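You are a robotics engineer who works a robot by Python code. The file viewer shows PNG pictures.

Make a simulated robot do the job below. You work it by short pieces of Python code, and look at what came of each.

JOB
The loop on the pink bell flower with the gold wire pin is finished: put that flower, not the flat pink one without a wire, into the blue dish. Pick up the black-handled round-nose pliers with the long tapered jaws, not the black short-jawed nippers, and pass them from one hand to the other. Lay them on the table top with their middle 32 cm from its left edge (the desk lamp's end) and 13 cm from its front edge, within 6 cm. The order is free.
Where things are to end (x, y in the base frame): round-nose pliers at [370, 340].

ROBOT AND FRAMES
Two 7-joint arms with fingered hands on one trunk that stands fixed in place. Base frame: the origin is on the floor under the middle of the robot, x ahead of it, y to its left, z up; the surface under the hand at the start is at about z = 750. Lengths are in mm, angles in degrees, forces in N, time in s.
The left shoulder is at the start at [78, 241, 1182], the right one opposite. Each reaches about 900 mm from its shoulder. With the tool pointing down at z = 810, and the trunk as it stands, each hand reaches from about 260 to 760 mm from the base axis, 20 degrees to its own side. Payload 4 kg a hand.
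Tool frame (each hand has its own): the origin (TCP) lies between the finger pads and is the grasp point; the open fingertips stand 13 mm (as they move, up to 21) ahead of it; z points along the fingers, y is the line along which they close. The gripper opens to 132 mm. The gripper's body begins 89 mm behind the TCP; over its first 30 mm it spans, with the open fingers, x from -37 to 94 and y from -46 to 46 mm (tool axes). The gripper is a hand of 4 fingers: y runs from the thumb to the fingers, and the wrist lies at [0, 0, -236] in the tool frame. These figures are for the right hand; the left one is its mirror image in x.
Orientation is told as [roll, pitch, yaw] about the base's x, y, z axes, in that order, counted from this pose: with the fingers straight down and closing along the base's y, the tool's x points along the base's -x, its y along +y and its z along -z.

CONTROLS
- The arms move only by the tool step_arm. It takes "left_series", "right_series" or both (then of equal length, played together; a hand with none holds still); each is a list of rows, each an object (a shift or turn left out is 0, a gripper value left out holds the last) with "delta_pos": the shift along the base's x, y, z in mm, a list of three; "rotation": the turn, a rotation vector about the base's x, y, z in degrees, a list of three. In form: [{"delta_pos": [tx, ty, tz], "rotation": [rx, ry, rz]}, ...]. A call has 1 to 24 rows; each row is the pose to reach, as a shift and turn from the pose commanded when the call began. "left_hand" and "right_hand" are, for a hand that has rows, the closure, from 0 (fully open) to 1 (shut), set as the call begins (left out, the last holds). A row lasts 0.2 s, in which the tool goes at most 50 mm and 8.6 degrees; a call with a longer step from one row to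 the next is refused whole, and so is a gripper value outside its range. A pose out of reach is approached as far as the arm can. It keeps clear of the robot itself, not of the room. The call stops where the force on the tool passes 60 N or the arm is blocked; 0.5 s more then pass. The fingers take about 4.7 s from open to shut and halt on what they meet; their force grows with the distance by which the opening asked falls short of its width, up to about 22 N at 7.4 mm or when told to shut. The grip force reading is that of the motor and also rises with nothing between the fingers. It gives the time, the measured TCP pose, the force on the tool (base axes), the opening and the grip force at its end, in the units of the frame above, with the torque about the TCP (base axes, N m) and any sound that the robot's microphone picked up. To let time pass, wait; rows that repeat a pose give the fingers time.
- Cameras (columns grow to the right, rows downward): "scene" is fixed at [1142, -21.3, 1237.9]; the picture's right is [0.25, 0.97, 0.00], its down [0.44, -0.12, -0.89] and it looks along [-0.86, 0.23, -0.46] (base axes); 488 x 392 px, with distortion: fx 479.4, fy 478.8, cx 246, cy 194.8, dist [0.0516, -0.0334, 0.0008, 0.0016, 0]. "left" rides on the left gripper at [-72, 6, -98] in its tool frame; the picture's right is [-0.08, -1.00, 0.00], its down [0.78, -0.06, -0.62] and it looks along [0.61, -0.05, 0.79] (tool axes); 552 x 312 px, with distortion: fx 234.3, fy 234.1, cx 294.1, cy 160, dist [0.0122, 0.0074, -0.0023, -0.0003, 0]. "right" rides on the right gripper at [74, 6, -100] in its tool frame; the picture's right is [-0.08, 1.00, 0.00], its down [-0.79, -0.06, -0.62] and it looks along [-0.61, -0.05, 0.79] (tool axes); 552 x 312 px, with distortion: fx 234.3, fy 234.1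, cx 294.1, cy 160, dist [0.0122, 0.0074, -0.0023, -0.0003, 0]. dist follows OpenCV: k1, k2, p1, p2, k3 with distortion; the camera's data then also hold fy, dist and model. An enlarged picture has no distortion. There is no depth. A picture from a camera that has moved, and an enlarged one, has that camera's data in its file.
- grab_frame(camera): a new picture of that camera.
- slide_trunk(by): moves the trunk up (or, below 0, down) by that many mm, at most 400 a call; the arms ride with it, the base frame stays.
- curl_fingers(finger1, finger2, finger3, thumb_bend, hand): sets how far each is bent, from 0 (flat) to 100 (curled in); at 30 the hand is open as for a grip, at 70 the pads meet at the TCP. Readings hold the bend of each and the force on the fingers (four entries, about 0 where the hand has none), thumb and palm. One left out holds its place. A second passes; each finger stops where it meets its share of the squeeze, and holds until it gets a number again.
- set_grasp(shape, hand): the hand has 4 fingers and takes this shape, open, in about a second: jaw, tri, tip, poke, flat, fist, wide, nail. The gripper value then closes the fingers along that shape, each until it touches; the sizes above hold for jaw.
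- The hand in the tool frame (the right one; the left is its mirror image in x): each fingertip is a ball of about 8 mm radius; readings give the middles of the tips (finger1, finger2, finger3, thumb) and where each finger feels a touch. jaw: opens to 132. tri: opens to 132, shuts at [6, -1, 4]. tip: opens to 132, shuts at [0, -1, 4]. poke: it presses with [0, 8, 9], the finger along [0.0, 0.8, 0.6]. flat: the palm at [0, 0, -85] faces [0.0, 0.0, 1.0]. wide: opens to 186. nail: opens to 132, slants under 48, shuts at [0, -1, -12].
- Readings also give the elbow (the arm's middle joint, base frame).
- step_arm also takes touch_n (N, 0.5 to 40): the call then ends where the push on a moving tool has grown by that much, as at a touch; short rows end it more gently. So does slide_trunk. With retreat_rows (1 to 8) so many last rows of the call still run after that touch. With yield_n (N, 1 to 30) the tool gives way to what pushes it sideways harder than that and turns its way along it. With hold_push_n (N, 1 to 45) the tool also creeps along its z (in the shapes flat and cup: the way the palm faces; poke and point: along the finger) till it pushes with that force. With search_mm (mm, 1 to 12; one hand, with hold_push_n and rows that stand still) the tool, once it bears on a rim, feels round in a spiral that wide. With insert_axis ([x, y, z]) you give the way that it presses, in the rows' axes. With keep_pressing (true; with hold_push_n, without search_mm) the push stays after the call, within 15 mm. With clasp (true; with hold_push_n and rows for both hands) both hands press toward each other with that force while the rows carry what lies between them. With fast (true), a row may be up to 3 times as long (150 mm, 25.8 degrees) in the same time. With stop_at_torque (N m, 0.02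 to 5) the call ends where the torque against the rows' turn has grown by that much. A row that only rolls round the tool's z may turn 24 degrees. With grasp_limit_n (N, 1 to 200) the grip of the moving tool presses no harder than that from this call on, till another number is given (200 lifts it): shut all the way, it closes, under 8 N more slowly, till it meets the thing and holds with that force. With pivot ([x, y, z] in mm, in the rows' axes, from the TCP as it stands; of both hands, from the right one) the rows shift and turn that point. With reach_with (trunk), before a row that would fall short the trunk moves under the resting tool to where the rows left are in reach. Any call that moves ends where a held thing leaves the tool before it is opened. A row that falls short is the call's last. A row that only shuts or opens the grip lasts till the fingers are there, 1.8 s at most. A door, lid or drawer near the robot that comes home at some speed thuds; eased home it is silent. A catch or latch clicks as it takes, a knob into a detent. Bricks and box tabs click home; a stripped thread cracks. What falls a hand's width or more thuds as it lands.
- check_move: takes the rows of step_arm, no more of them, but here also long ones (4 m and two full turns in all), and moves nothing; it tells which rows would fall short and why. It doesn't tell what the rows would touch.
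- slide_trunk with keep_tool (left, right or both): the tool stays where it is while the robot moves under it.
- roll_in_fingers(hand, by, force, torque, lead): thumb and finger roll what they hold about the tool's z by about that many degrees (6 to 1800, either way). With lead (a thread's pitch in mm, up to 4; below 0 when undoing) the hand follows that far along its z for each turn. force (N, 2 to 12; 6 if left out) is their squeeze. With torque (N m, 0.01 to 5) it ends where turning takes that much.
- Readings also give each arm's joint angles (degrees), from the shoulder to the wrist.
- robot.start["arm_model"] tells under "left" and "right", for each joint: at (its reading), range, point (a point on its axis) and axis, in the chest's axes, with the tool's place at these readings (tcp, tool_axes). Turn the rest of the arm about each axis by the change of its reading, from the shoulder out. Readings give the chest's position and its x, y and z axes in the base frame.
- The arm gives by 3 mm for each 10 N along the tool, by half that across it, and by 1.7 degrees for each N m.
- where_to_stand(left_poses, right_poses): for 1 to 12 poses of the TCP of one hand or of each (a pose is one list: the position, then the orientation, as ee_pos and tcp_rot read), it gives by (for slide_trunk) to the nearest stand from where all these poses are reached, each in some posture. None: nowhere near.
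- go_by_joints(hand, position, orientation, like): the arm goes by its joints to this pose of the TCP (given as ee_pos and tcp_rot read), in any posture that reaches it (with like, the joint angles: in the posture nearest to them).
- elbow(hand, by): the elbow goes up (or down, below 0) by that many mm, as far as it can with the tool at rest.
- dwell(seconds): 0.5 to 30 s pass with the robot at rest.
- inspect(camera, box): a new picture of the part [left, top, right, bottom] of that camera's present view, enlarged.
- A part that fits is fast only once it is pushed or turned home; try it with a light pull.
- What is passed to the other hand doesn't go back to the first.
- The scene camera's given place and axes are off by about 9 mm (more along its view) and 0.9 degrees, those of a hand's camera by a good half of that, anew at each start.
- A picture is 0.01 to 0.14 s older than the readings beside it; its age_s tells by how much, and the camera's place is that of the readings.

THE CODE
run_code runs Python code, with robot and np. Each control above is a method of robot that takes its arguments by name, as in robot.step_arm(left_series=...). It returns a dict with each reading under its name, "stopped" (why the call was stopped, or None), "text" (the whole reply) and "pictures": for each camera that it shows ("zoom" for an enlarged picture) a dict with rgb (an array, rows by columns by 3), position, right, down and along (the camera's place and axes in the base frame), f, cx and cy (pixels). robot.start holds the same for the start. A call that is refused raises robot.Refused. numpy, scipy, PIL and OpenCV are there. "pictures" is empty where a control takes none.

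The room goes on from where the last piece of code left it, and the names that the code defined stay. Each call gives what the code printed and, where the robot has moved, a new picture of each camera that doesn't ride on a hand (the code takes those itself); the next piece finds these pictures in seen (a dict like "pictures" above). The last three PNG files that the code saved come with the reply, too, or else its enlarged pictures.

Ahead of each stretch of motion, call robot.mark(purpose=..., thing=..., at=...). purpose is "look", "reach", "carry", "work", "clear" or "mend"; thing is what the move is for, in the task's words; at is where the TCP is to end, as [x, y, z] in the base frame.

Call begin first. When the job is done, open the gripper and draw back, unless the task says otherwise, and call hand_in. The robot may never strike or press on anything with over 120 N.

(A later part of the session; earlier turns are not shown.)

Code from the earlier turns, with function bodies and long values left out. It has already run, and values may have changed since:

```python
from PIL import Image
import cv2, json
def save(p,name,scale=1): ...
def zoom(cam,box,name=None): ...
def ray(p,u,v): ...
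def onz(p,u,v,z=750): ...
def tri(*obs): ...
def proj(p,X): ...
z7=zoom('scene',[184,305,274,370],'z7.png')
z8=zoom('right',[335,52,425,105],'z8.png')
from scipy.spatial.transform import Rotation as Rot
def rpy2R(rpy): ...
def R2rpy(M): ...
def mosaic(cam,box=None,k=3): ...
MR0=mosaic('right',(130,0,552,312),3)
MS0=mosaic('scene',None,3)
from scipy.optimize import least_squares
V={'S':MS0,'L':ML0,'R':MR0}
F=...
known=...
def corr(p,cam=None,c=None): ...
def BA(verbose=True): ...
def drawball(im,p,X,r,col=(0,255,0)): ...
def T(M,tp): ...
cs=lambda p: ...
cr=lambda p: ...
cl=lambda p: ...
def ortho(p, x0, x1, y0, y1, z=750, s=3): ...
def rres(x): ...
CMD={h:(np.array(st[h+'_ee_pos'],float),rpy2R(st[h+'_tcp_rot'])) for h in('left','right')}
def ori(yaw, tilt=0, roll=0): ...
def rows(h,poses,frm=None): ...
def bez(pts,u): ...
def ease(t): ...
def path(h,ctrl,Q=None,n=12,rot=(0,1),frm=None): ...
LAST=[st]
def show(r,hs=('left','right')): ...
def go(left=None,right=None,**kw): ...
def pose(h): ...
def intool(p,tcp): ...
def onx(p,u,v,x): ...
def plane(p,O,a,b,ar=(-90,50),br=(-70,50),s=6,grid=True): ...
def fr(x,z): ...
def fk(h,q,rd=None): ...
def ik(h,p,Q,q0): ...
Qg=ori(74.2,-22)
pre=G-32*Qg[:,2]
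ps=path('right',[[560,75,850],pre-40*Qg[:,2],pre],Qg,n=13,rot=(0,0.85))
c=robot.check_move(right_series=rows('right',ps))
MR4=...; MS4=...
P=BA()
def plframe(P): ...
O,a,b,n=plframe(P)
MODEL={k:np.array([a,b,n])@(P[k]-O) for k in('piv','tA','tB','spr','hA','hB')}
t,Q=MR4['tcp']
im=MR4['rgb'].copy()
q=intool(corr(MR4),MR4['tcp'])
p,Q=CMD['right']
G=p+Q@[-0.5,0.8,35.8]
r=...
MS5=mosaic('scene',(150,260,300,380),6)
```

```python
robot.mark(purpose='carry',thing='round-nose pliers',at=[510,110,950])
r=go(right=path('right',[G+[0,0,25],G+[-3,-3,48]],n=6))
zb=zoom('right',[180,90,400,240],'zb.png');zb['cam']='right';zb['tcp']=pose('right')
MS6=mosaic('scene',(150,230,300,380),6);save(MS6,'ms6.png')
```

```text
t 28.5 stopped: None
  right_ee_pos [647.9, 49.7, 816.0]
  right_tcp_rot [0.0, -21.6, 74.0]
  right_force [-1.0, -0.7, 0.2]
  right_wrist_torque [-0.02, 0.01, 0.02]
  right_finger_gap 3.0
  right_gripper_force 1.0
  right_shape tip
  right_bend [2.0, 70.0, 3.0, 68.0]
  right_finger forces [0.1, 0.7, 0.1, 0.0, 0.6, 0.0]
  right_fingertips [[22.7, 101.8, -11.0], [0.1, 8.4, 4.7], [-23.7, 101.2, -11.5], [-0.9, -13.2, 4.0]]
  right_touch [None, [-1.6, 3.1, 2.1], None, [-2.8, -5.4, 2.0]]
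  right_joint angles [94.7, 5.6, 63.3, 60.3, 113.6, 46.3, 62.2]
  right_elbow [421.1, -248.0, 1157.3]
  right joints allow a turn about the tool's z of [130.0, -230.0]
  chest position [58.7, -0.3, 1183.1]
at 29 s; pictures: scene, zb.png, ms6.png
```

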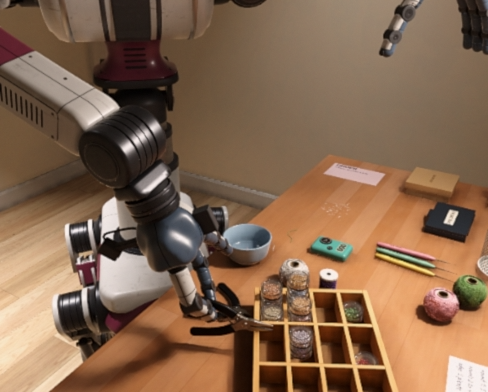

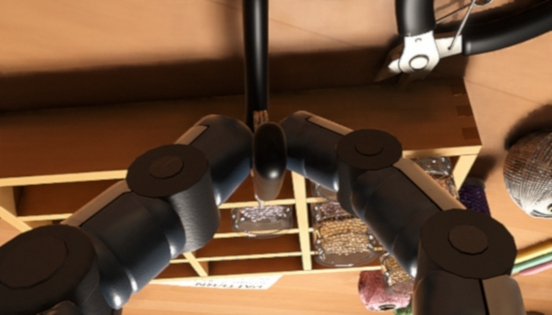

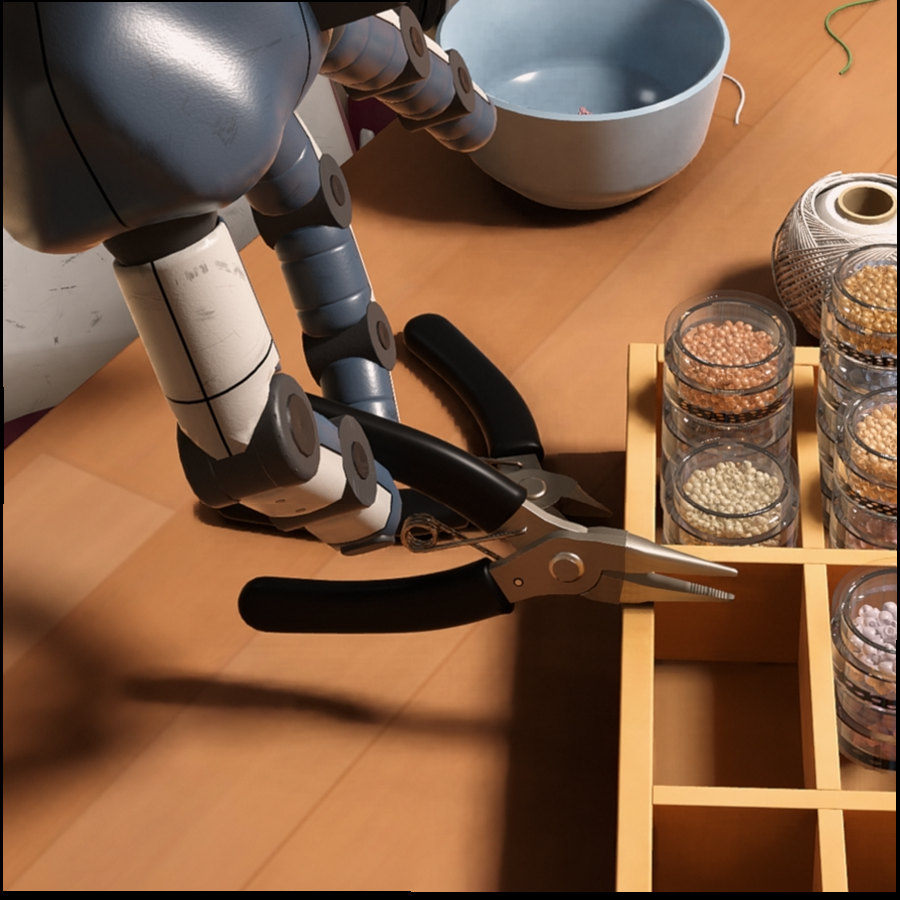

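```python
print(r['text'])
g=robot.grab_frame(camera='right');print(g['text']);print([k for k in g])
MR6=mosaic('right',(120,0,460,260),4);MR6['tcp']=pose('right')
im=(255*(MR6['rgb']/255.)**0.6).astype('uint8');Image.fromarray(im).save('mr6.png')
MS6=mosaic('scene',(160,270,300,370),6)
im=(255*(MS6['rgb']/255.)**0.7).astype('uint8');Image.fromarray(im).resize((1260,900),Image.LANCZOS).save('ms6.png')
```

```text
time: 28.5
left_ee_pos: [488.1, 425.2, 1100.3]
left_tcp_rot: [0.0, 0.0, 0.0]
left_force: [0.3, -0.6, 0.3]
left_wrist_torque: [0.0, 0.02, 0.01]
left_finger_gap: 131.7
left_gripper_force: 0.1
left_shape: jaw
left_bend: [30.0, 30.0, 30.0, 30.0]
left_finger forces: [0.0, 0.0, 0.0, 0.0, 0.0, 0.1]
left_fingertips: [[-23.2, 73.3, 4.6], [0.4, 74.3, 4.6], [22.8, 73.7, 5.1], [0.1, -76.1, 3.0]]
left_joint angles: [161.3, 3.0, -28.6, 99.0, 10.8, -58.0, 56.8]
left_elbow: [244.8, 275.2, 1480.8]
right_ee_pos: [647.9, 49.7, 816.0]
right_tcp_rot: [0.0, -21.6, 74.0]
right_force: [-1.0, -0.7, 0.2]
right_wrist_torque: [-0.02, 0.01, 0.02]
right_finger_gap: 3.0
right_gripper_force: 1.0
right_shape: tip
right_bend: [2.0, 70.0, 3.0, 68.0]
right_finger forces: [0.1, 0.7, 0.1, 0.0, 0.6, 0.0]
right_fingertips: [[22.7, 101.8, -11.0], [0.1, 8.4, 4.7], [-23.7, 101.2, -11.5], [-0.9, -13.2, 4.0]]
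right_touch: [-, [-1.6, 3.1, 2.1], -, [-2.8, -5.4, 2.0]]
right_joint angles: [94.7, 5.6, 63.3, 60.3, 113.6, 46.3, 62.2]
right_elbow: [421.1, -248.0, 1157.3]
right joints allow a turn about the tool's z of: [130.0, -230.0]
trunk travel left (down, up): [-195.0, 157.0]
chest position: [58.7, -0.3, 1183.1]
chest axes: [[0.9941, 0.0, -0.1083], [0.0, 1.0, 0.0], [0.1083, 0.0, 0.9941]]
taken
['stopped', 'text', 'taken', 'pictures']
at 29 s; pictures: mr6.png, ms6.png
```

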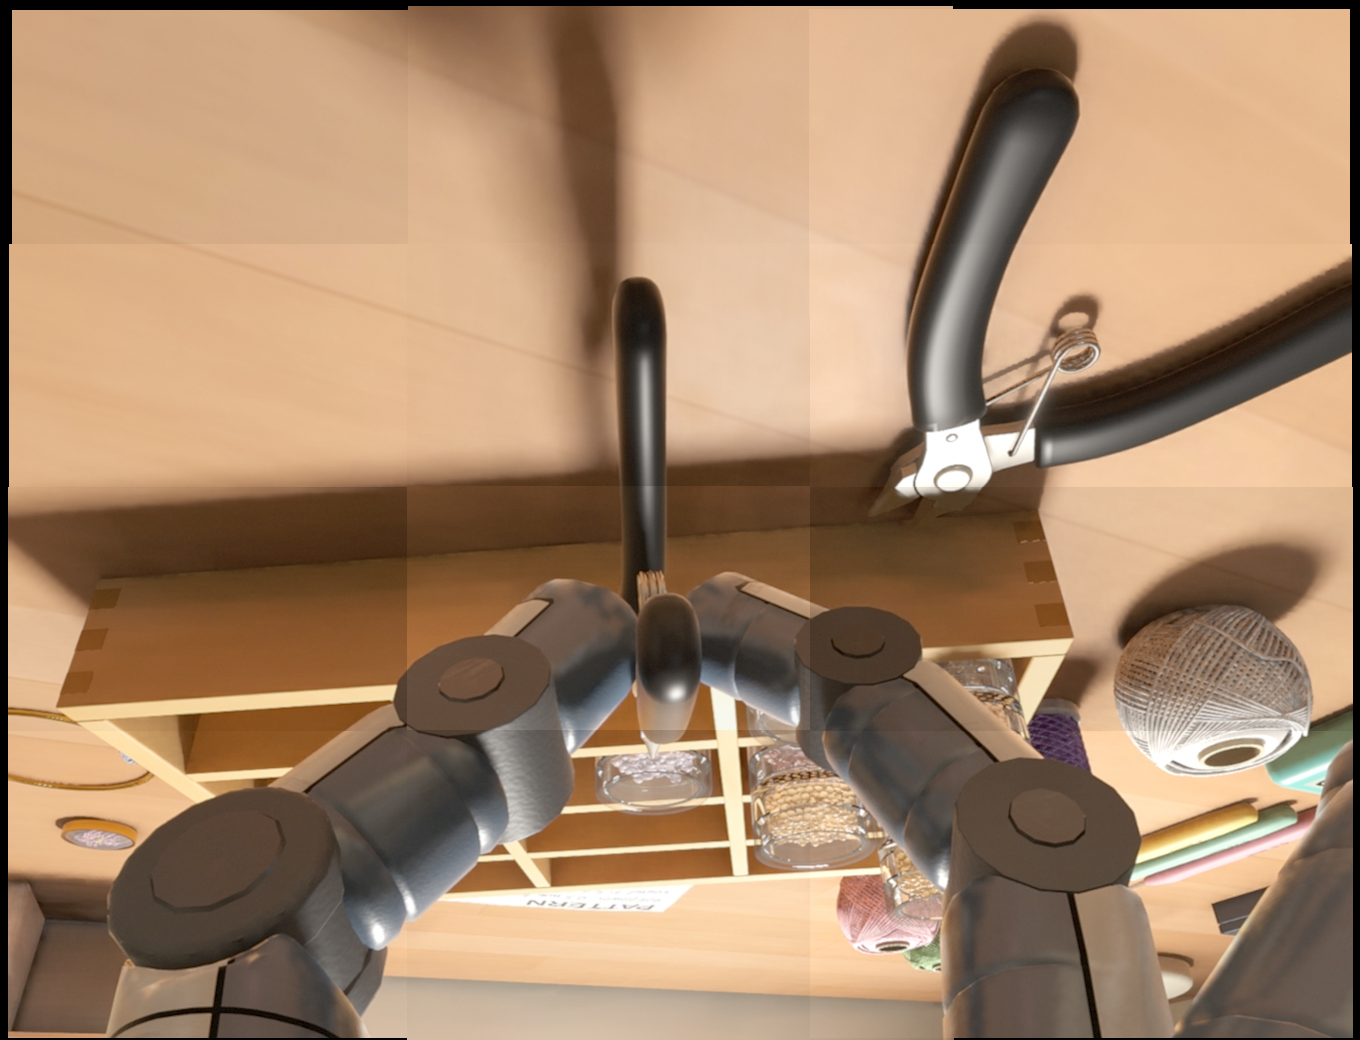

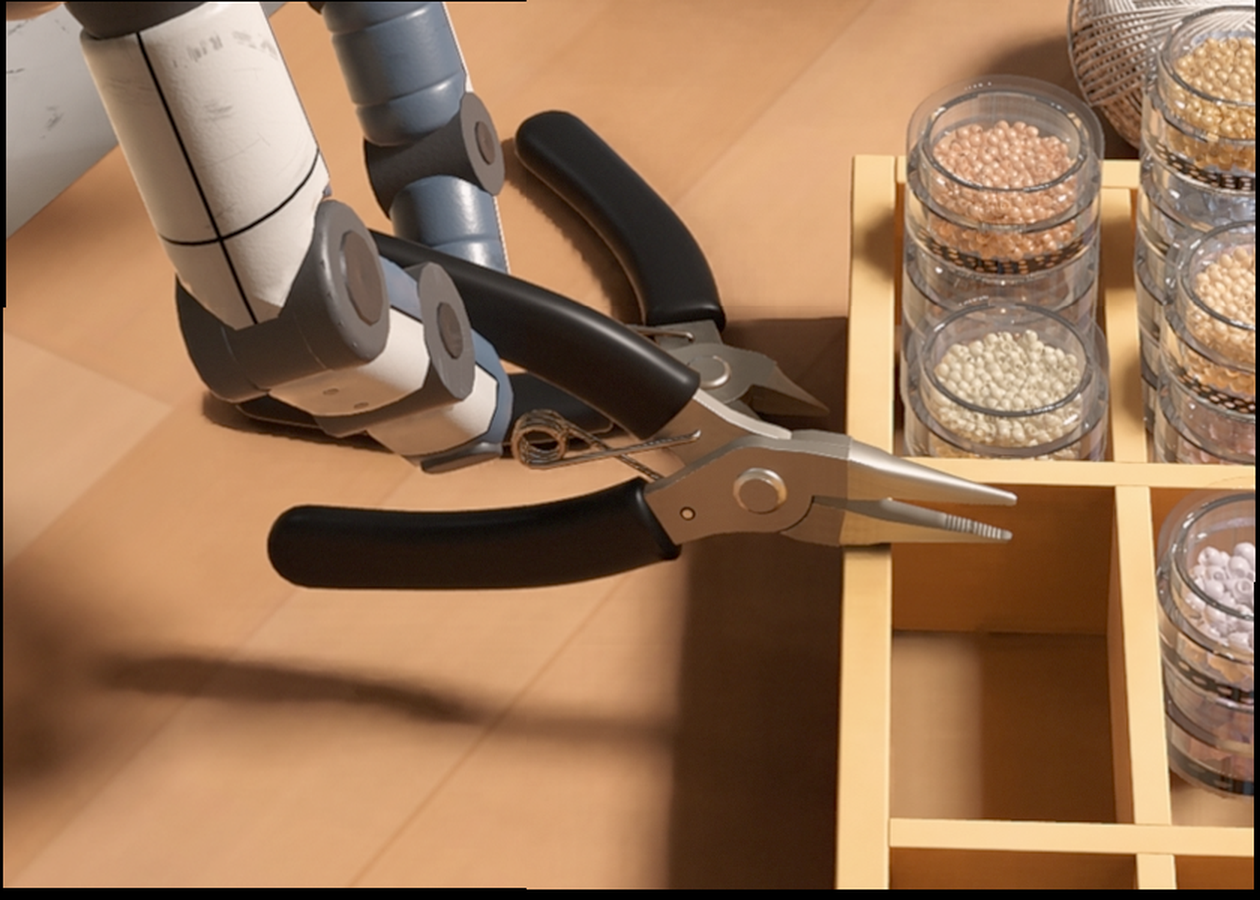

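```python
t,Q=pose('right')
def onplane(p,u,v,X0,N):
    o,d=ray(p,u,v);return o+d*((X0-o)@N)/(d@N)
c6=corr(MS6);q6=intool(corr(MR6),MR6['tcp'])
print('thumbIP',onx(q6,470,680,11.5),'MCP',onx(q6,217,858,13),'DIP',onx(q6,858,641,10),'PIP',onx(q6,1047,817,11))
print('lower handle end',tri((c6,306/1.5,546/1.5),(corr(MR6),639,305)))
print('spring',tri((c6,541/1.5,438/1.5),(corr(MR6),651,592)))
print('upper tip',tri((c6,1014/1.5,498/1.5),(corr(MR6),656,757)))
N=Q[:,1];X0=t-2.0*N
pts={'piv':(761,490,4),'tlow':(1010,536,0),'tup':(1014,498,0),'hlow':(306,546,0),'spr':(541,438,0),'hupmid':(520,320,0),'rim':(850,546,3)}
W={k:onplane(c6,u/1.5,v/1.5,X0-o*N,N)+o*N for k,(u,v,o) in pts.items()}
for k in W:print(k,W[k],'tool',Q.T@(W[k]-t))
a2=(W['tlow']+W['tup'])/2-W['spr'];a2/=np.linalg.norm(a2);print('axis',a2,np.degrees(np.arcsin(a2[2])))
print('thumb tip in S',proj(c6,t+Q@[0,-13,4])*1.5)
print('jar top',tri((corr(MS0),815,858),(corr(MR0),945,172)),'jar2',tri((corr(MS0),815,937),(corr(MR0),890,229)),'jar3',tri((corr(MS0),895,836),(corr(MR0),1043,203)))
print('rim',onz(c6,850,250/1.5*0+1,783.5) if 0 else onz(c6,852/1.5,157/1.5,783.8),onz(c6,836/1.5,880/1.5,783.8))
```

```text
thumbIP [ 11.5  -22.26 -14.43] MCP [ 13.   -41.95 -40.85] DIP [ 10.    24.58 -10.  ] PIP [ 11.    38.11 -40.15]
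lower handle end (array([641.7,  27.8, 771.2]), [1.1, 1.1])
spring (array([654.2,  62.1, 795.5]), [0.9, 0.9])
upper tip (array([679.9, 126.9, 793.4]), [0.1, 0.1])
piv [662.61  93.75 790.72] tool [-33.84  -2.    40.58]
tlow [672.69 128.9  779.45] tool [-63.69  -2.    64.52]
tup [672.8  129.29 786.77] tool [-66.76  -2.    57.87]
hlow [643.88  28.43 774.05] tool [35.48 -2.   31.07]
spr [653.7   62.66 795.96] tool [-5.69 -2.   23.81]
hupmid [653.01  60.28 817.85] tool [-11.44  -2.     2.55]
rim [666.2  106.28 779.52] tool [-41.83  -2.    55.8 ]
axis [ 0.27  0.95 -0.18] -10.530540024514169
thumb tip in S [443.33 400.1 ]
jar top (array([613.4, 144.9, 803.4]), [0.4, 0.4]) jar2 (array([644.1, 137.2, 783.6]), [0.7, 0.7]) jar3 (array([624.9, 180.8, 818.8]), [0.5, 0.5])
rim [586.23 127.67 783.8 ] [733.69  86.41 783.8 ]
at 29 s; pictures: none, as the robot has not moved
```

```python
def fitpl(obs,O0,R0_,extra=None):
    def f(x):
        Rm=Rot.from_rotvec(x[3:]).as_matrix()@R0_;r=[]
        for p,uv,m in obs:
            X=x[:3]+Rm@np.array(m,float);r.append((proj(p,X)-uv)*((X-p['position'])@p['along'])/p['f'])
        if extra:r.append(extra(x[:3],Rm))
        return np.concatenate(r)
    s=least_squares(f,np.r_[O0,0,0,0]);print('fit residuals mm',s.fun.round(1))
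    return s.x[:3],Rot.from_rotvec(s.x[3:]).as_matrix()@R0_
r6=corr(MR6);k=1/1.5
obs=[(c6,(761*k,490*k),(0,0,4.2)),(c6,(1010*k,536*k),(36.5,-3.2,0)),(c6,(1014*k,498*k),(36.5,3.2,0)),(c6,(306*k,546*k),(-67,-25.9,0)),(c6,(541*k,438*k),(-33,0,0)),
     (r6,(639,305),(-67,-25.9,0)),(r6,(651,592),(-33,0,0)),(r6,(656,757),(36.5,3.2,0))]
aa=np.array([.36,.93,0]);bb=np.array([0,0,1.]);aa/=np.linalg.norm(aa)
O2,R2=fitpl(obs,[666,93,794],np.array([aa,bb,np.cross(aa,bb)]).T)
print(O2,R2.T)
print('pinch in pliers frame',R2.T@(t+Q@[0,-2,4.4]-O2),'touch',R2.T@(t+Q@[-1.6,3.1,2.1]-O2),R2.T@(t+Q@[-2.8,-5.4,2.0]-O2))
print('low handle end',O2+R2@[-67,-25.9,0],'jaw base',O2+R2@[13,-7.5,0])
im=plane(c6,O2,R2[:,0],R2[:,1],br=(-50,50));Image.fromarray(im).save('p1.png')
```

```text
fit residuals mm [-0.6  0.9 -0.4 -0.3 -0.3  0.  -0.2  0.7 -0.4  0.8  0.4  1.8  1.1  0.3
  0.1  0.1]
[666.19  92.7  792.8 ] [[ 0.38  0.92 -0.07]
 [-0.05  0.09  0.99]
 [ 0.93 -0.37  0.08]]
pinch in pliers frame [-46.11  15.82   2.34] touch [-46.2   18.95  -2.57] [-44.26  18.96   5.79]
low handle end [642.21  28.37 771.67] jaw base [671.43 104.01 784.45]
at 29 s; pictures: p1.png
```

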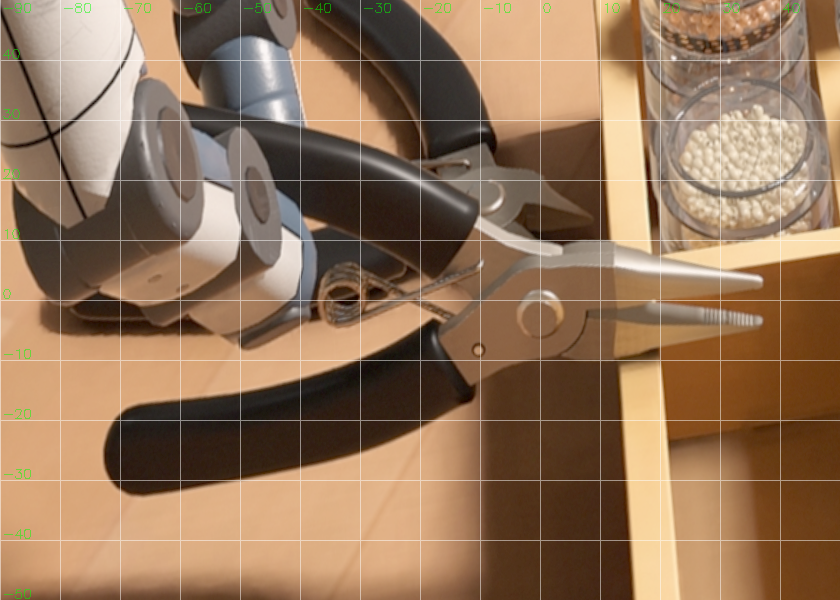

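```python
def sync(h):
    # estimate the commanded position from check_move's fingertip list
    txt=robot.check_move(**{h+'_series':[{'delta_pos':[0,0,0]}]})['text']
    ft=np.array(json.loads(txt.split('(base frame): ')[1].split('\n')[0]))
    Q=CMD[h][1];p=(ft-np.array(LAST[0][h+'_fingertips'])@Q.T).mean(0)
    print('sync',h,CMD[h][0],'->',p,'measured',pose(h)[0]);CMD[h]=((p+pose(h)[0])/2,Q)
sync('right')
C=O2+R2@[13,-7.5,0];hd=np.radians(77)
Pn=np.array([C[0]-63.4*np.cos(hd),C[1]-63.4*np.sin(hd),796.5])
Qn=ori(77,-16);Tn=Pn-Qn@[0,-1.7,4.4];print(Pn,Tn)
robot.mark(purpose='mend',thing='round-nose pliers',at=Tn.round(0).tolist())
r=go(right=path('right',[Tn],Qn,n=7),grasp_limit_n=3)
def look7():
    A=mosaic('right',(150,30,430,260),4);A['tcp']=pose('right')
    Image.fromarray((255*(A['rgb']/255.)**0.7).astype('uint8')).save('mr.png')
    B=mosaic('scene',(160,275,300,375),6)
    Image.fromarray((255*(B['rgb']/255.)**0.7).astype('uint8')).save('ms.png')
    return A,B
MR7,MS7=look7()
```

```text
sync right [648.94  50.1  816.22] -> [648.17  48.85 815.88] measured [647.9  49.7 816. ]
[657.17  42.23 796.5 ] [655.24  41.43 800.73]
t 30.4 stopped: None
  right_ee_pos [656.3, 42.1, 801.1]
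  right_tcp_rot [0.0, -16.1, 76.8]
  right_force [0.0, -0.4, -0.1]
  right_wrist_torque [-0.01, 0.02, 0.02]
  right_finger_gap 0.1
  right_gripper_force 2.8
  right_shape tip
  right_bend [14.0, 72.0, 13.0, 71.0]
  right_finger forces [0.0, 0.0, 0.0, 0.0, 0.1, 0.0]
  right_fingertips [[22.5, 91.3, -4.2], [-0.1, 3.2, 5.9], [-23.1, 93.1, -3.8], [-0.9, -7.7, 3.2]]
  right_joint angles [92.5, 1.0, 63.2, 50.7, 114.6, 53.3, 55.9]
  right_elbow [419.1, -218.8, 1141.5]
  right joints allow a turn about the tool's z of [130.0, -230.0]
  chest position [58.7, -0.3, 1183.1]
at 30 s; pictures: scene, mr.png, ms.png
```

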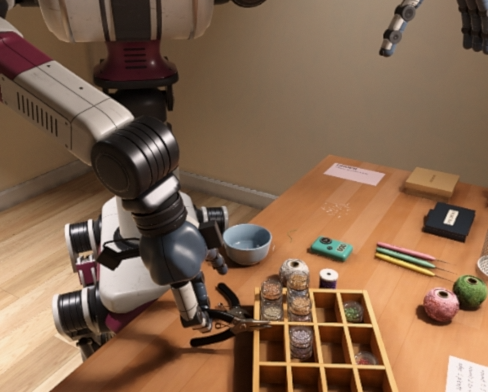

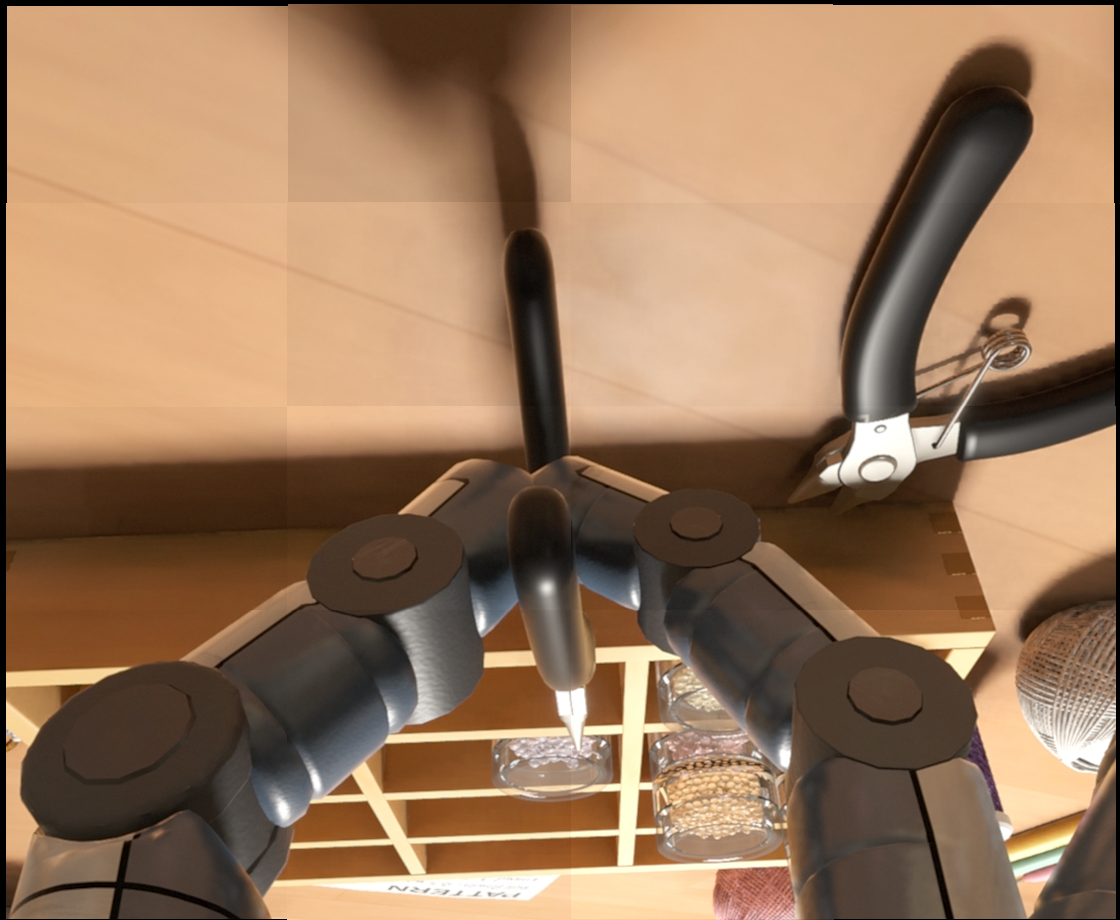

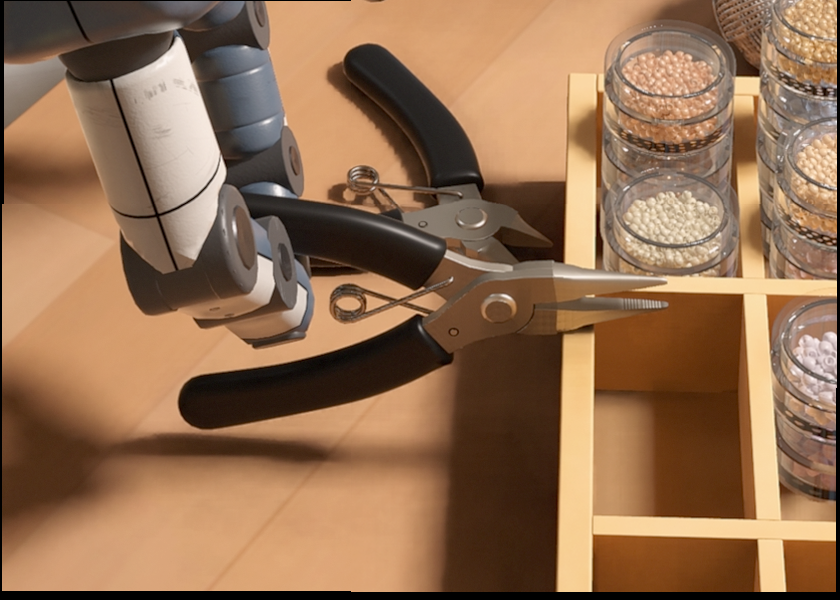

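```python
c7=corr(MS7);r7=corr(MR7);t,Q=MR7['tcp']
obs=[(c7,(498,308),(0,0,4.2)),(c7,(666,304),(36.5,-3.2,0)),(c7,(664,283),(36.5,3.2,0)),(c7,(205,401),(-67,-25.9,0)),(c7,(347,303),(-33,0,0)),
     (r7,(528,256),(-67,-25.9,0)),(r7,(578,750),(36.5,3.2,0)),(r7,(540,528),(-67,25.9,0))]
O3,R3=fitpl(obs,O2,R2);print(O3,R3.T)
print('pinch in pliers frame',R3.T@(t+Q@[0,-1.7,4.4]-O3))
print('low handle end',O3+R3@[-67,-25.9,0],'jaw base',O3+R3@[13,-7.5,0])
for nm,m in(('piv',[0,0,0]),('hlow',[-67,-25.9,0]),('hup',[-50,22,0]),('tip',[36.5,0,0])):print(nm,Q.T@(O3+R3@m-t))
im=(255*(MR7['rgb']/255.)**0.6).astype('uint8')
for tp,rr in (([0,3.2,5.5],7.8),([0,-7.7,3.5],9.2)):drawball(im,r7,t+Q@tp,rr)
for m in([0,0,0],[0,8,0],[-16,15,0]):cv2.circle(im,tuple(proj(r7,O3+R3@m).round().astype(int).tolist()),3,(255,0,0),-1)
Image.fromarray(im).save('a.png')
```

```text
fit residuals mm [-0.5  1.2 -0.4 -0.  -0.3 -0.4 -0.4  0.8 -0.4  0.9  1.1  1.7  0.4  0.2
  0.4  0.6]
[667.61  89.82 791.37] [[ 0.24  0.97  0.06]
 [-0.03 -0.06  1.  ]
 [ 0.97 -0.25  0.02]]
pinch in pliers frame [-47.34   8.45   2.53]
low handle end [652.18  26.43 761.32] jaw base [671.04 102.82 784.7 ]
piv [-44.42  -0.12  22.95]
hlow [26.6   0.43 33.73]
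hup [-0.37  1.16 -9.34]
tip [-80.05  -0.71  30.84]
at 30 s; pictures: a.png
```

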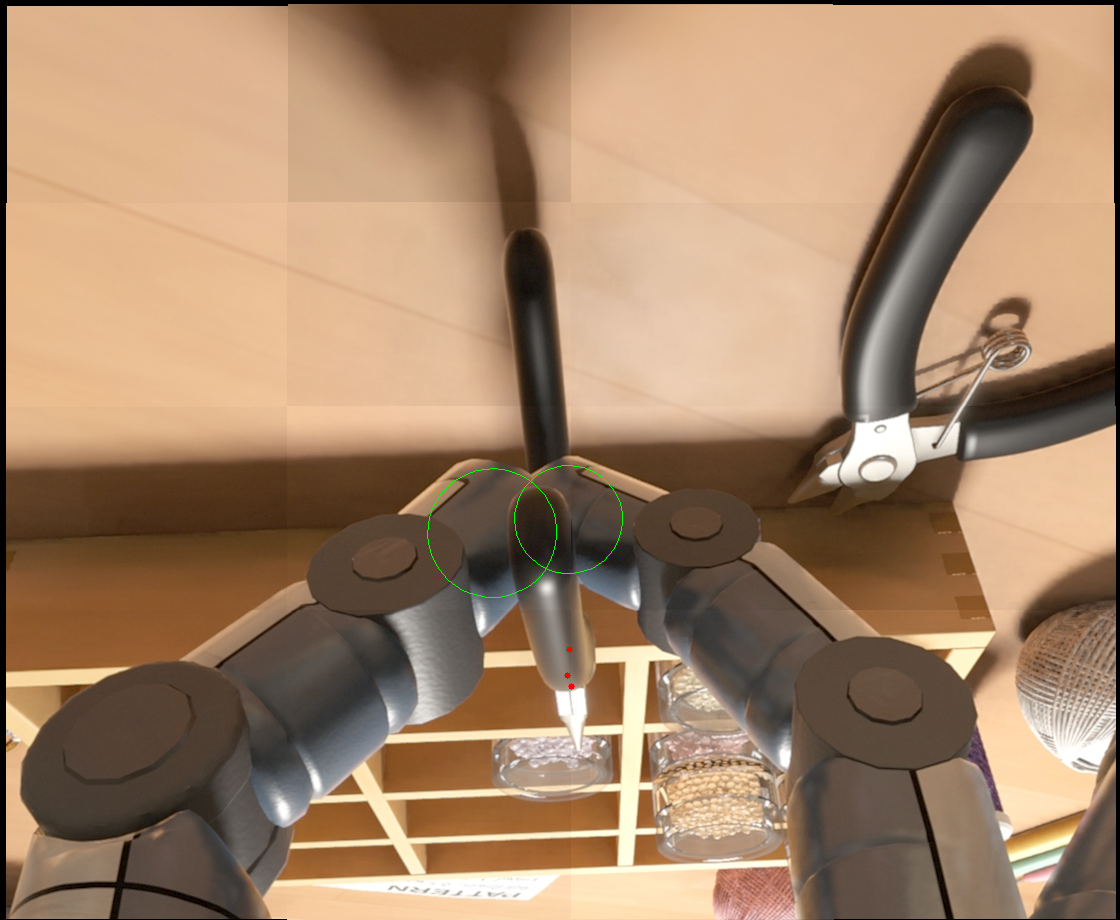

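```python
Pn=np.array([667.0,87.4,790.0]);Qn=ori(77,-10);Tn=Pn-Qn@[0,-1.0,4.4]
CMD['right']=((CMD['right'][0]+pose('right')[0]*2)/3,CMD['right'][1])
robot.mark(purpose='mend',thing='round-nose pliers',at=Tn.round(0).tolist())
mid=(CMD['right'][0]+Tn)/2+[0,0,6]
r=go(right=[CMD['right']]*2+path('right',[mid,Tn],Qn,n=9),right_hand=0.9)
MR8,MS8=look7()
```

```text
t 33.4 stopped: None
  right_ee_pos [663.9, 80.2, 795.1]
  right_tcp_rot [0.1, -10.8, 77.0]
  right_force [-1.1, -0.5, -0.4]
  right_wrist_torque [0.02, 0.01, -0.03]
  right_finger_gap 12.2
  right_gripper_force 0.0
  right_shape tip
  right_bend [1.0, 66.0, 1.0, 66.0]
  right_finger forces [0.0, 0.1, 0.0, 0.1, 0.2, 0.0]
  right_fingertips [[22.9, 102.9, -11.9], [-1.0, 14.3, 6.1], [-23.2, 102.6, -12.0], [-0.1, -16.6, 4.6]]
  right_joint angles [87.6, -13.9, 63.5, 26.3, 115.8, 63.4, 49.3]
  right_elbow [398.8, -133.8, 1118.6]
  right hand out of reach, approached as far as the arm can row 10 (row 10: the arm would meet the robot's body; short by 6.0 mm and 1.0 degrees)
  right joints allow a turn about the tool's z of [10.0, -220.0]
  chest position [58.8, -0.1, 1183.1]
at 33 s; pictures: scene, mr.png, ms.png
```

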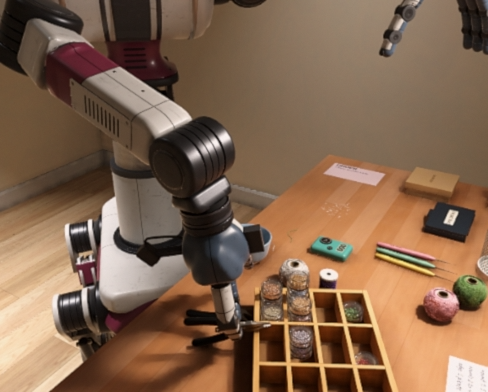

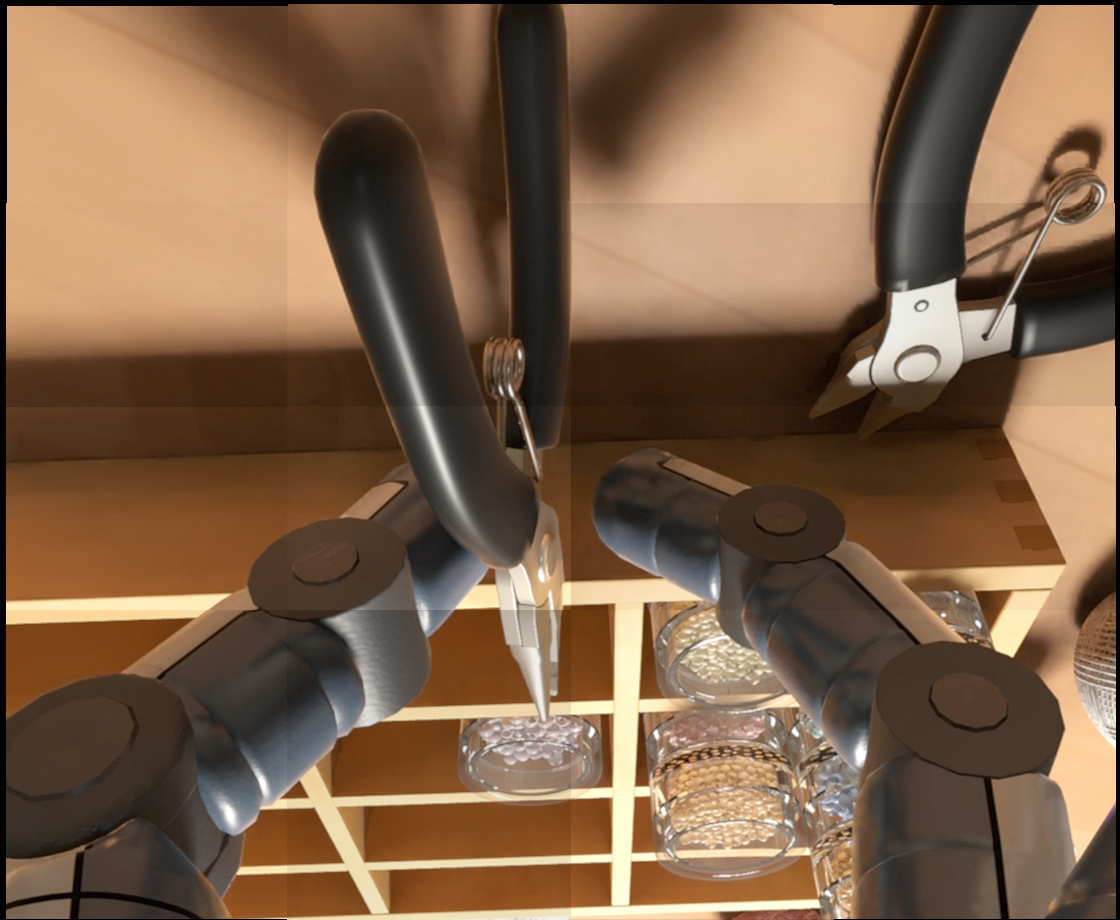

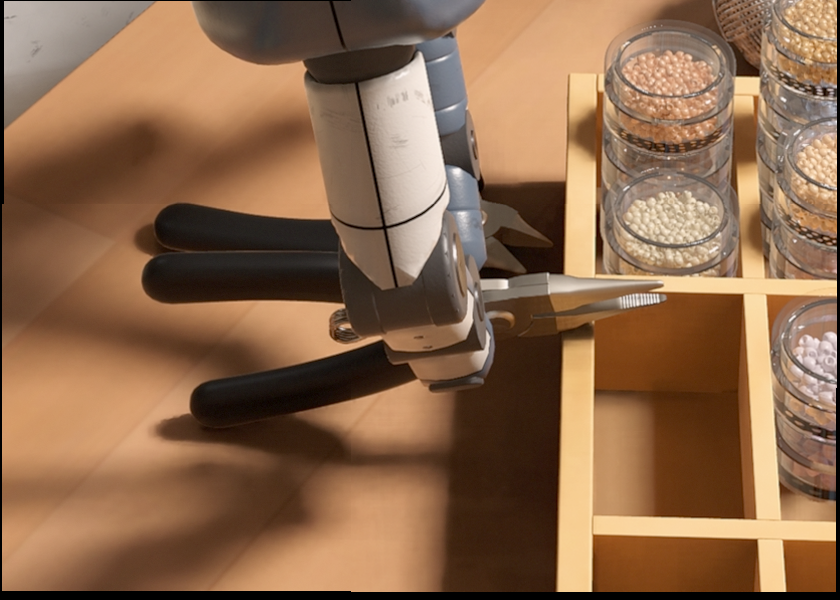

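```python
c8=corr(MS8);r8=corr(MR8);t,Q=MR8['tcp']
obs=[(c8,(664,298),(36.5,-3.2,0)),(c8,(661,285),(36.5,3.2,0)),(c8,(216,403),(-67,-25.9,0)),(c8,(168,277),(-67,25.9,0)),(c8,(348,325),(-33,0,0)),
     (r8,(545,720),(36.5,3.2,0)),(r8,(369,165),(-67,25.9,0)),(r8,(504,366),(-33,0,0)),(r8,(550,556),(0,0,-4.2))]
O4,R4=fitpl(obs,O3,R3);print(O4,R4.T)
print('finger, thumb in pliers frame',R4.T@(t+Q@[0,14.3,5.8]-O4),R4.T@(t+Q@[0,-16.6,4.2]-O4))
print('low handle end',O4+R4@[-67,-25.9,0],'jaw base',O4+R4@[13,-7.5,0], 'piv in tool',Q.T@(O4-t))
print(robot.check_move(right_series=[{'delta_pos':[0,0,0]}])['text'])
print('asked',[(CMD['right'][0]+CMD['right'][1]@np.array(x)).round(1) for x in LAST[0]['right_fingertips']])
print('measured',[(t+Q@np.array(x)).round(1) for x in LAST[0]['right_fingertips']])
```

```text
fit residuals mm [-0.7  0.6 -0.7  0.   0.1  0.3 -0.7  1.  -0.9  0.6 -0.4  0.4  0.6  1.7
  0.7  0.5  1.1  0.7]
[668.59  88.9  789.24] [[ 0.24  0.96  0.15]
 [ 0.24 -0.21  0.95]
 [ 0.94 -0.2  -0.28]]
finger, thumb in pliers frame [ -8.69  -3.34 -16.47] [-8.09  6.84 12.75]
low handle end [646.04  30.02 754.82] jaw base [669.94 102.91 784.04] piv in tool [-8.26 -2.63  7.54]
every row is in reach
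right fingertips at the last pose, as now bent (base frame): [[558.0, 79.0, 804.0], [650.0, 84.0, 791.0], [568.0, 123.0, 813.0], [679.0, 77.0, 793.0]]
asked [array([560.1,  86. , 802.1]), array([652.4,  92.1, 788.5]), array([570.6, 130.2, 810.2]), array([682.2,  84. , 789.8])]
measured [array([558.1,  79.2, 802.7]), array([650.4,  85.5, 789.3]), array([568.6, 123.3, 811.4]), array([680.3,  77.4, 790.6])]
at 33 s; pictures: scene
```

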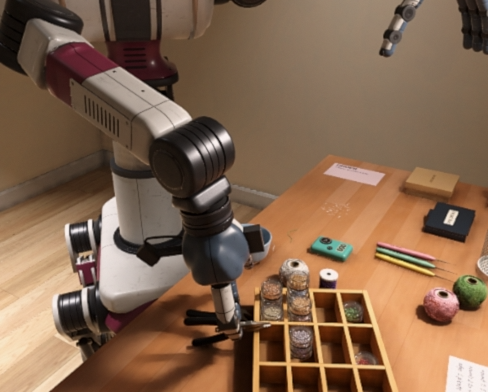

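```python
CMD['right']=(np.array([663.7,79.9,796.0]),ori(77,-10.9))
Tn=np.array([665.7,86.7,794.5]);Qn=ori(77,-15)
ps=path('right',[Tn],Qn,n=4)
c=robot.check_move(right_series=rows('right',ps));print(c['text'])
if c['text'].startswith('every row'):
    robot.mark(purpose='mend',thing='round-nose pliers',at=Tn.round(0).tolist())
    r=go(right=ps)
    t,Q=pose('right');e=Q.T@(O4-t);print('pivot in tool',e)
    if abs(e[0]+1.5)<2 and abs(e[2]-5.5)<1.6:
        r=go(right=[CMD['right']],right_hand=1.0,grasp_limit_n=7.5)
    MR9,MS9=look7()
```

```text
every row is in reach
right fingertips at the last pose, as now bent (base frame): [[560.0, 85.0, 801.0], [652.0, 91.0, 789.0], [570.0, 129.0, 813.0], [682.0, 84.0, 791.0]]
t 34.5 stopped: None
  right_ee_pos [666.4, 86.6, 795.2]
  right_tcp_rot [0.0, -15.2, 77.0]
  right_force [-0.4, 0.1, 0.7]
  right_wrist_torque [0.05, 0.05, 0.0]
  right_finger_gap 12.3
  right_gripper_force 0.0
  right_shape tip
  right_bend [1.0, 66.0, 1.0, 66.0]
  right_finger forces [0.0, 0.1, 0.0, 0.0, 0.2, 0.0]
  right_fingertips [[22.9, 102.9, -11.9], [-1.0, 14.3, 6.1], [-23.2, 102.6, -12.0], [0.4, -16.3, 3.9]]
  right_joint angles [87.7, -10.8, 65.1, 30.9, 116.4, 59.0, 49.5]
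  right_elbow [404.4, -149.0, 1118.5]
  right joints allow a turn about the tool's z of [120.0, -220.0]
  chest position [58.8, -0.6, 1183.1]
pivot in tool [-1.07 -1.62  6.47]
t 35.6 stopped: None
  right_ee_pos [666.0, 86.8, 795.5]
  right_tcp_rot [0.1, -15.2, 77.0]
  right_force [1.0, -0.4, 0.7]
  right_mean force [-0.35, -0.37, 0.51]
  right_wrist_torque [-0.02, 0.04, -0.02]
  right_finger_gap 8.0
  right_gripper_force 3.5
  right_shape tip
  right_bend [9.0, 68.0, 9.0, 67.0]
  right_finger forces [0.0, 3.1, 0.0, 0.1, 3.5, 0.0]
  right_fingertips [[23.6, 94.2, -5.0], [0.5, 11.6, 5.2], [-22.9, 94.2, -4.4], [-0.2, -13.9, 2.7]]
  right_touch [None, [-0.4, 5.6, 8.0], None, [-1.0, -6.4, 3.8]]
  right_joint angles [87.7, -10.8, 65.1, 30.9, 116.4, 59.1, 49.5]
  right_elbow [404.4, -149.0, 1118.5]
  right joints allow a turn about the tool's z of [120.0, -220.0]
  chest position [58.7, -0.4, 1183.1]
at 36 s; pictures: scene, mr.png, ms.png
```

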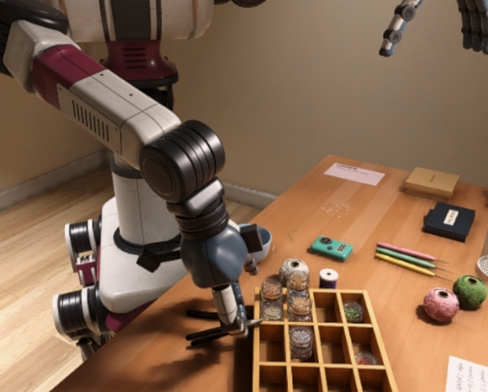

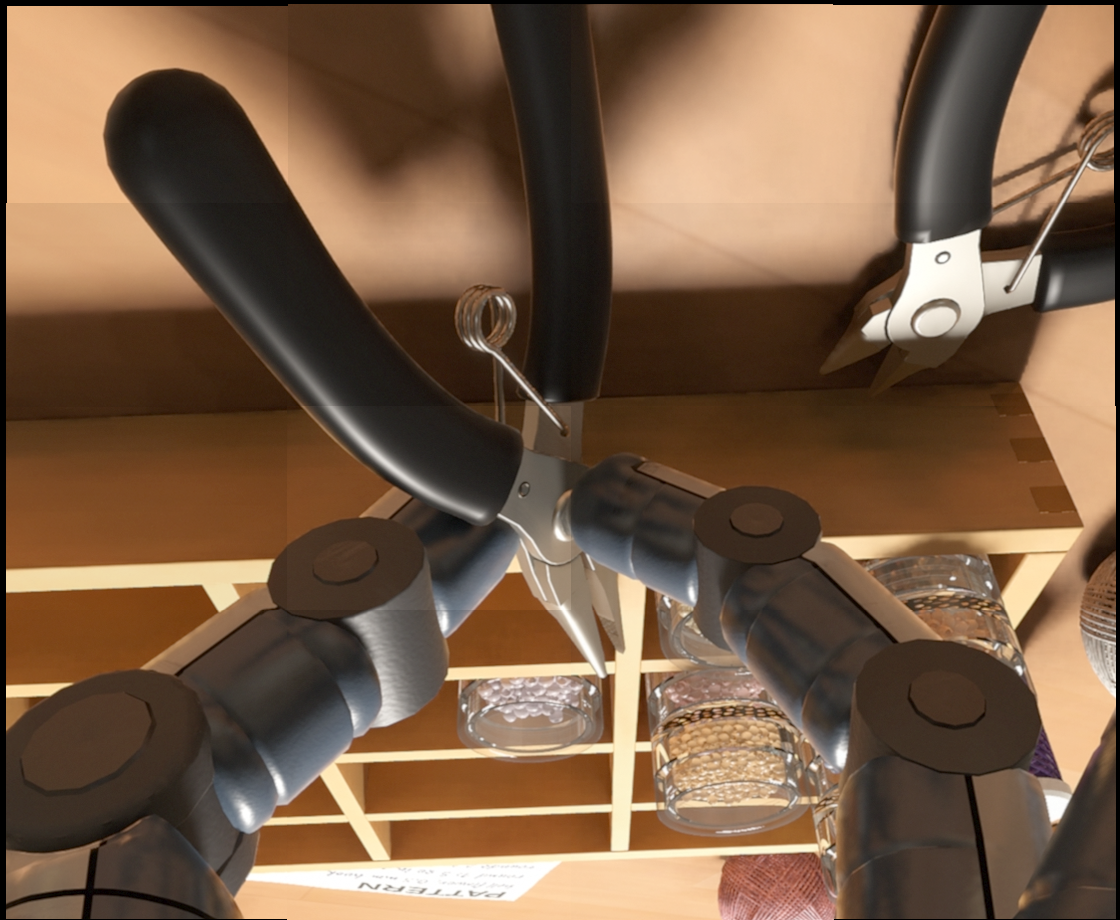

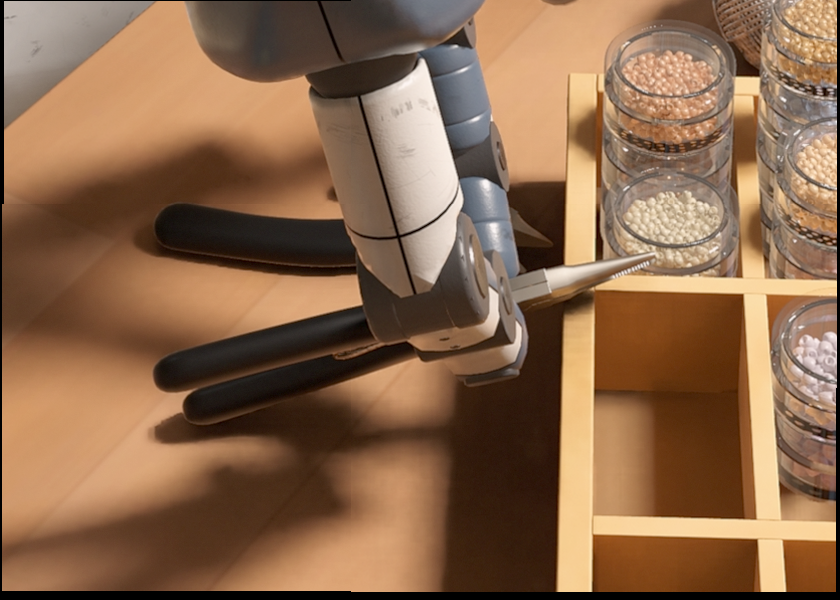

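```python
c9=corr(MS9);r9=corr(MR9);t,Q=MR9['tcp']
obs=[(c9,(650,262),(36.5,-3.2,0)),(c9,(654,255),(36.5,3.2,0)),(c9,(207,405),(-67,-25.9,0)),(c9,(178,371),(-67,25.9,0)),(c9,(350,351),(-33,0,0)),
     (r9,(604,674),(36.5,3.2,0)),(r9,(620,650),(36.5,-3.2,0)),(r9,(175,135),(-67,25.9,0)),(r9,(486,317),(-33,0,0)),(r9,(570,516),(0,0,-4.2))]
O5,R5=fitpl(obs,O4,R4);print(O5,R5.T)
f=lambda v:R5.T@(t+Q@np.array(v)-O5)
print('finger, thumb in pliers frame',f([0,11.6,5.2]),f([0,-13.9,3.2]),'touch',f([-0.4,5.6,8.0]),f([-1,-6.4,3.8]))
print('low handle end',O5+R5@[-67,-25.9,0],'jaw base',O5+R5@[13,-4,0], 'piv in tool',Q.T@(O5-t))
print('axes in tool',(Q.T@R5).T)
za=zoom('right',[240,130,332,182],'za.png');im=(255*(za['rgb']/255.)**0.6).astype('uint8')
for tp,rr in (([0,11.6,5.2],7.8),([0,-13.9,3.2],9.2)):drawball(im,cr(za),t+Q@tp,rr)
Image.fromarray(im).resize((1104,630),Image.LANCZOS).save('za.png')
```

```text
fit residuals mm [ 0.2  0.3 -0.5  0.7  0.4  0.4 -0.   0.5 -0.9 -0.7 -0.6  0.4  0.3 -0.
 -0.1  0.5  0.1 -0.   1.1  0.2]
[664.9   89.46 787.35] [[ 0.05  0.98  0.18]
 [ 0.6  -0.18  0.78]
 [ 0.8   0.07 -0.59]]
finger, thumb in pliers frame [ 1.36 -3.66 -9.71] [-3.24 13.66  8.55] touch [ 0.92 -2.02 -3.3 ] [-0.9   8.72  3.27]
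low handle end [646.28  28.24 754.71] jaw base [663.13 102.92 786.61] piv in tool [-0.12  1.66  8.48]
axes in tool [[-0.98  0.17  0.08]
 [-0.17 -0.62 -0.77]
 [-0.09 -0.77  0.64]]
at 36 s; pictures: za.png
```

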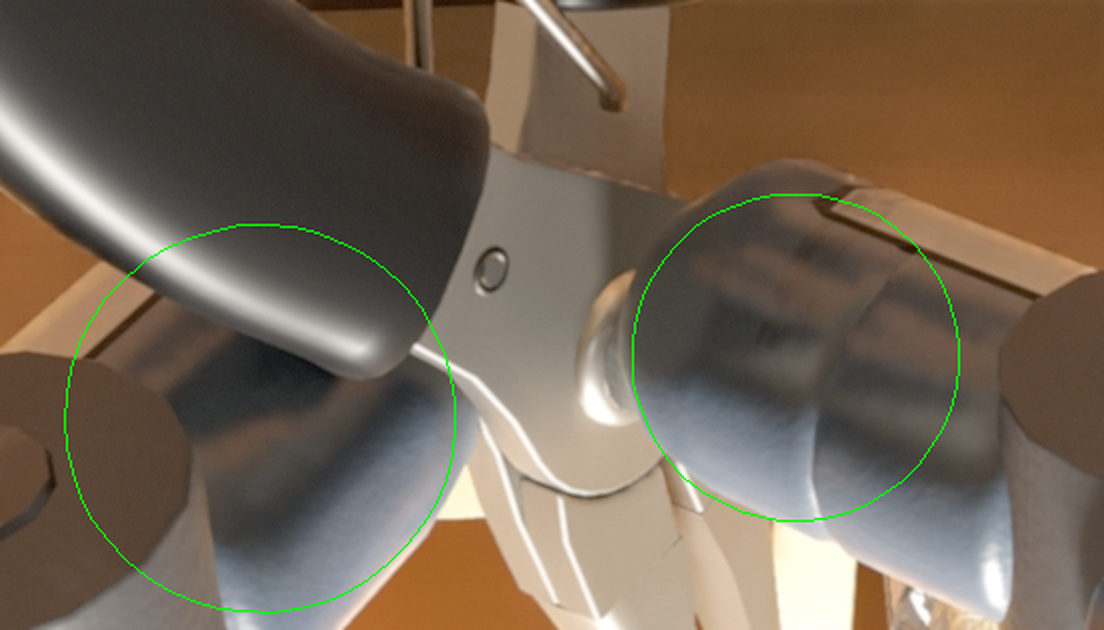

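```python
sync('right')
p,Q=CMD['right'];Tn=p+[-1.5,-7.7,-1.0]
robot.mark(purpose='mend',thing='round-nose pliers',at=Tn.round(0).tolist())
r=go(right=path('right',[Tn],ori(75,-15),n=4),grasp_limit_n=3.5)
za=zoom('right',[180,60,400,220],'za.png')
r=go(right=[CMD['right']],right_hand=0.76)
MR10,MS10=look7()
```

```text
sync right [665.7  86.7 794.5] -> [666.16  86.61 795.2 ] measured [666.   86.8 795.5]
t 36.7 stopped: None
  right_ee_pos [663.1, 80.4, 794.3]
  right_tcp_rot [0.0, -15.2, 75.2]
  right_force [1.4, 0.1, 0.6]
  right_wrist_torque [-0.01, 0.01, 0.01]
  right_finger_gap 9.5
  right_gripper_force 2.7
  right_shape tip
  right_bend [15.0, 69.0, 15.0, 67.0]
  right_finger forces [0.1, 1.6, 0.1, 0.0, 1.8, 0.1]
  right_fingertips [[22.7, 90.5, -3.5], [0.5, 11.6, 5.2], [-22.8, 89.9, -3.2], [-0.2, -13.9, 2.7]]
  right_touch [None, [-0.5, 4.5, 9.3], None, [-1.5, -5.9, 4.3]]
  right_joint angles [88.9, -8.3, 64.2, 36.2, 115.6, 57.0, 53.9]
  right_elbow [408.3, -163.3, 1123.4]
  right joints allow a turn about the tool's z of [120.0, -220.0]
  chest position [58.7, -0.3, 1183.1]
t 38.2 stopped: None
  right_ee_pos [663.1, 80.3, 794.2]
  right_tcp_rot [0.0, -15.2, 75.2]
  right_force [0.4, -0.5, 0.2]
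  right_mean force [-0.07, -0.03, 0.05]
  right_wrist_torque [0.02, 0.01, 0.0]
  right_finger_gap 31.6
  right_gripper_force 0.0
  right_shape tip
  right_bend [3.0, 61.0, 3.0, 60.0]
  right_finger forces [0.0, 0.1, 0.1, 0.1, 0.0, 0.1]
  right_fingertips [[22.9, 99.8, -10.3], [-0.3, 22.4, 4.8], [-23.7, 101.1, -11.2], [-0.1, -24.9, 3.5]]
  right_joint angles [88.8, -8.3, 64.2, 36.1, 115.7, 57.1, 53.8]
  right_elbow [408.3, -163.3, 1123.4]
  right joints allow a turn about the tool's z of [120.0, -220.0]
  chest position [58.8, -0.3, 1183.1]
at 38 s; pictures: scene, za.png, mr.png, ms.png
```

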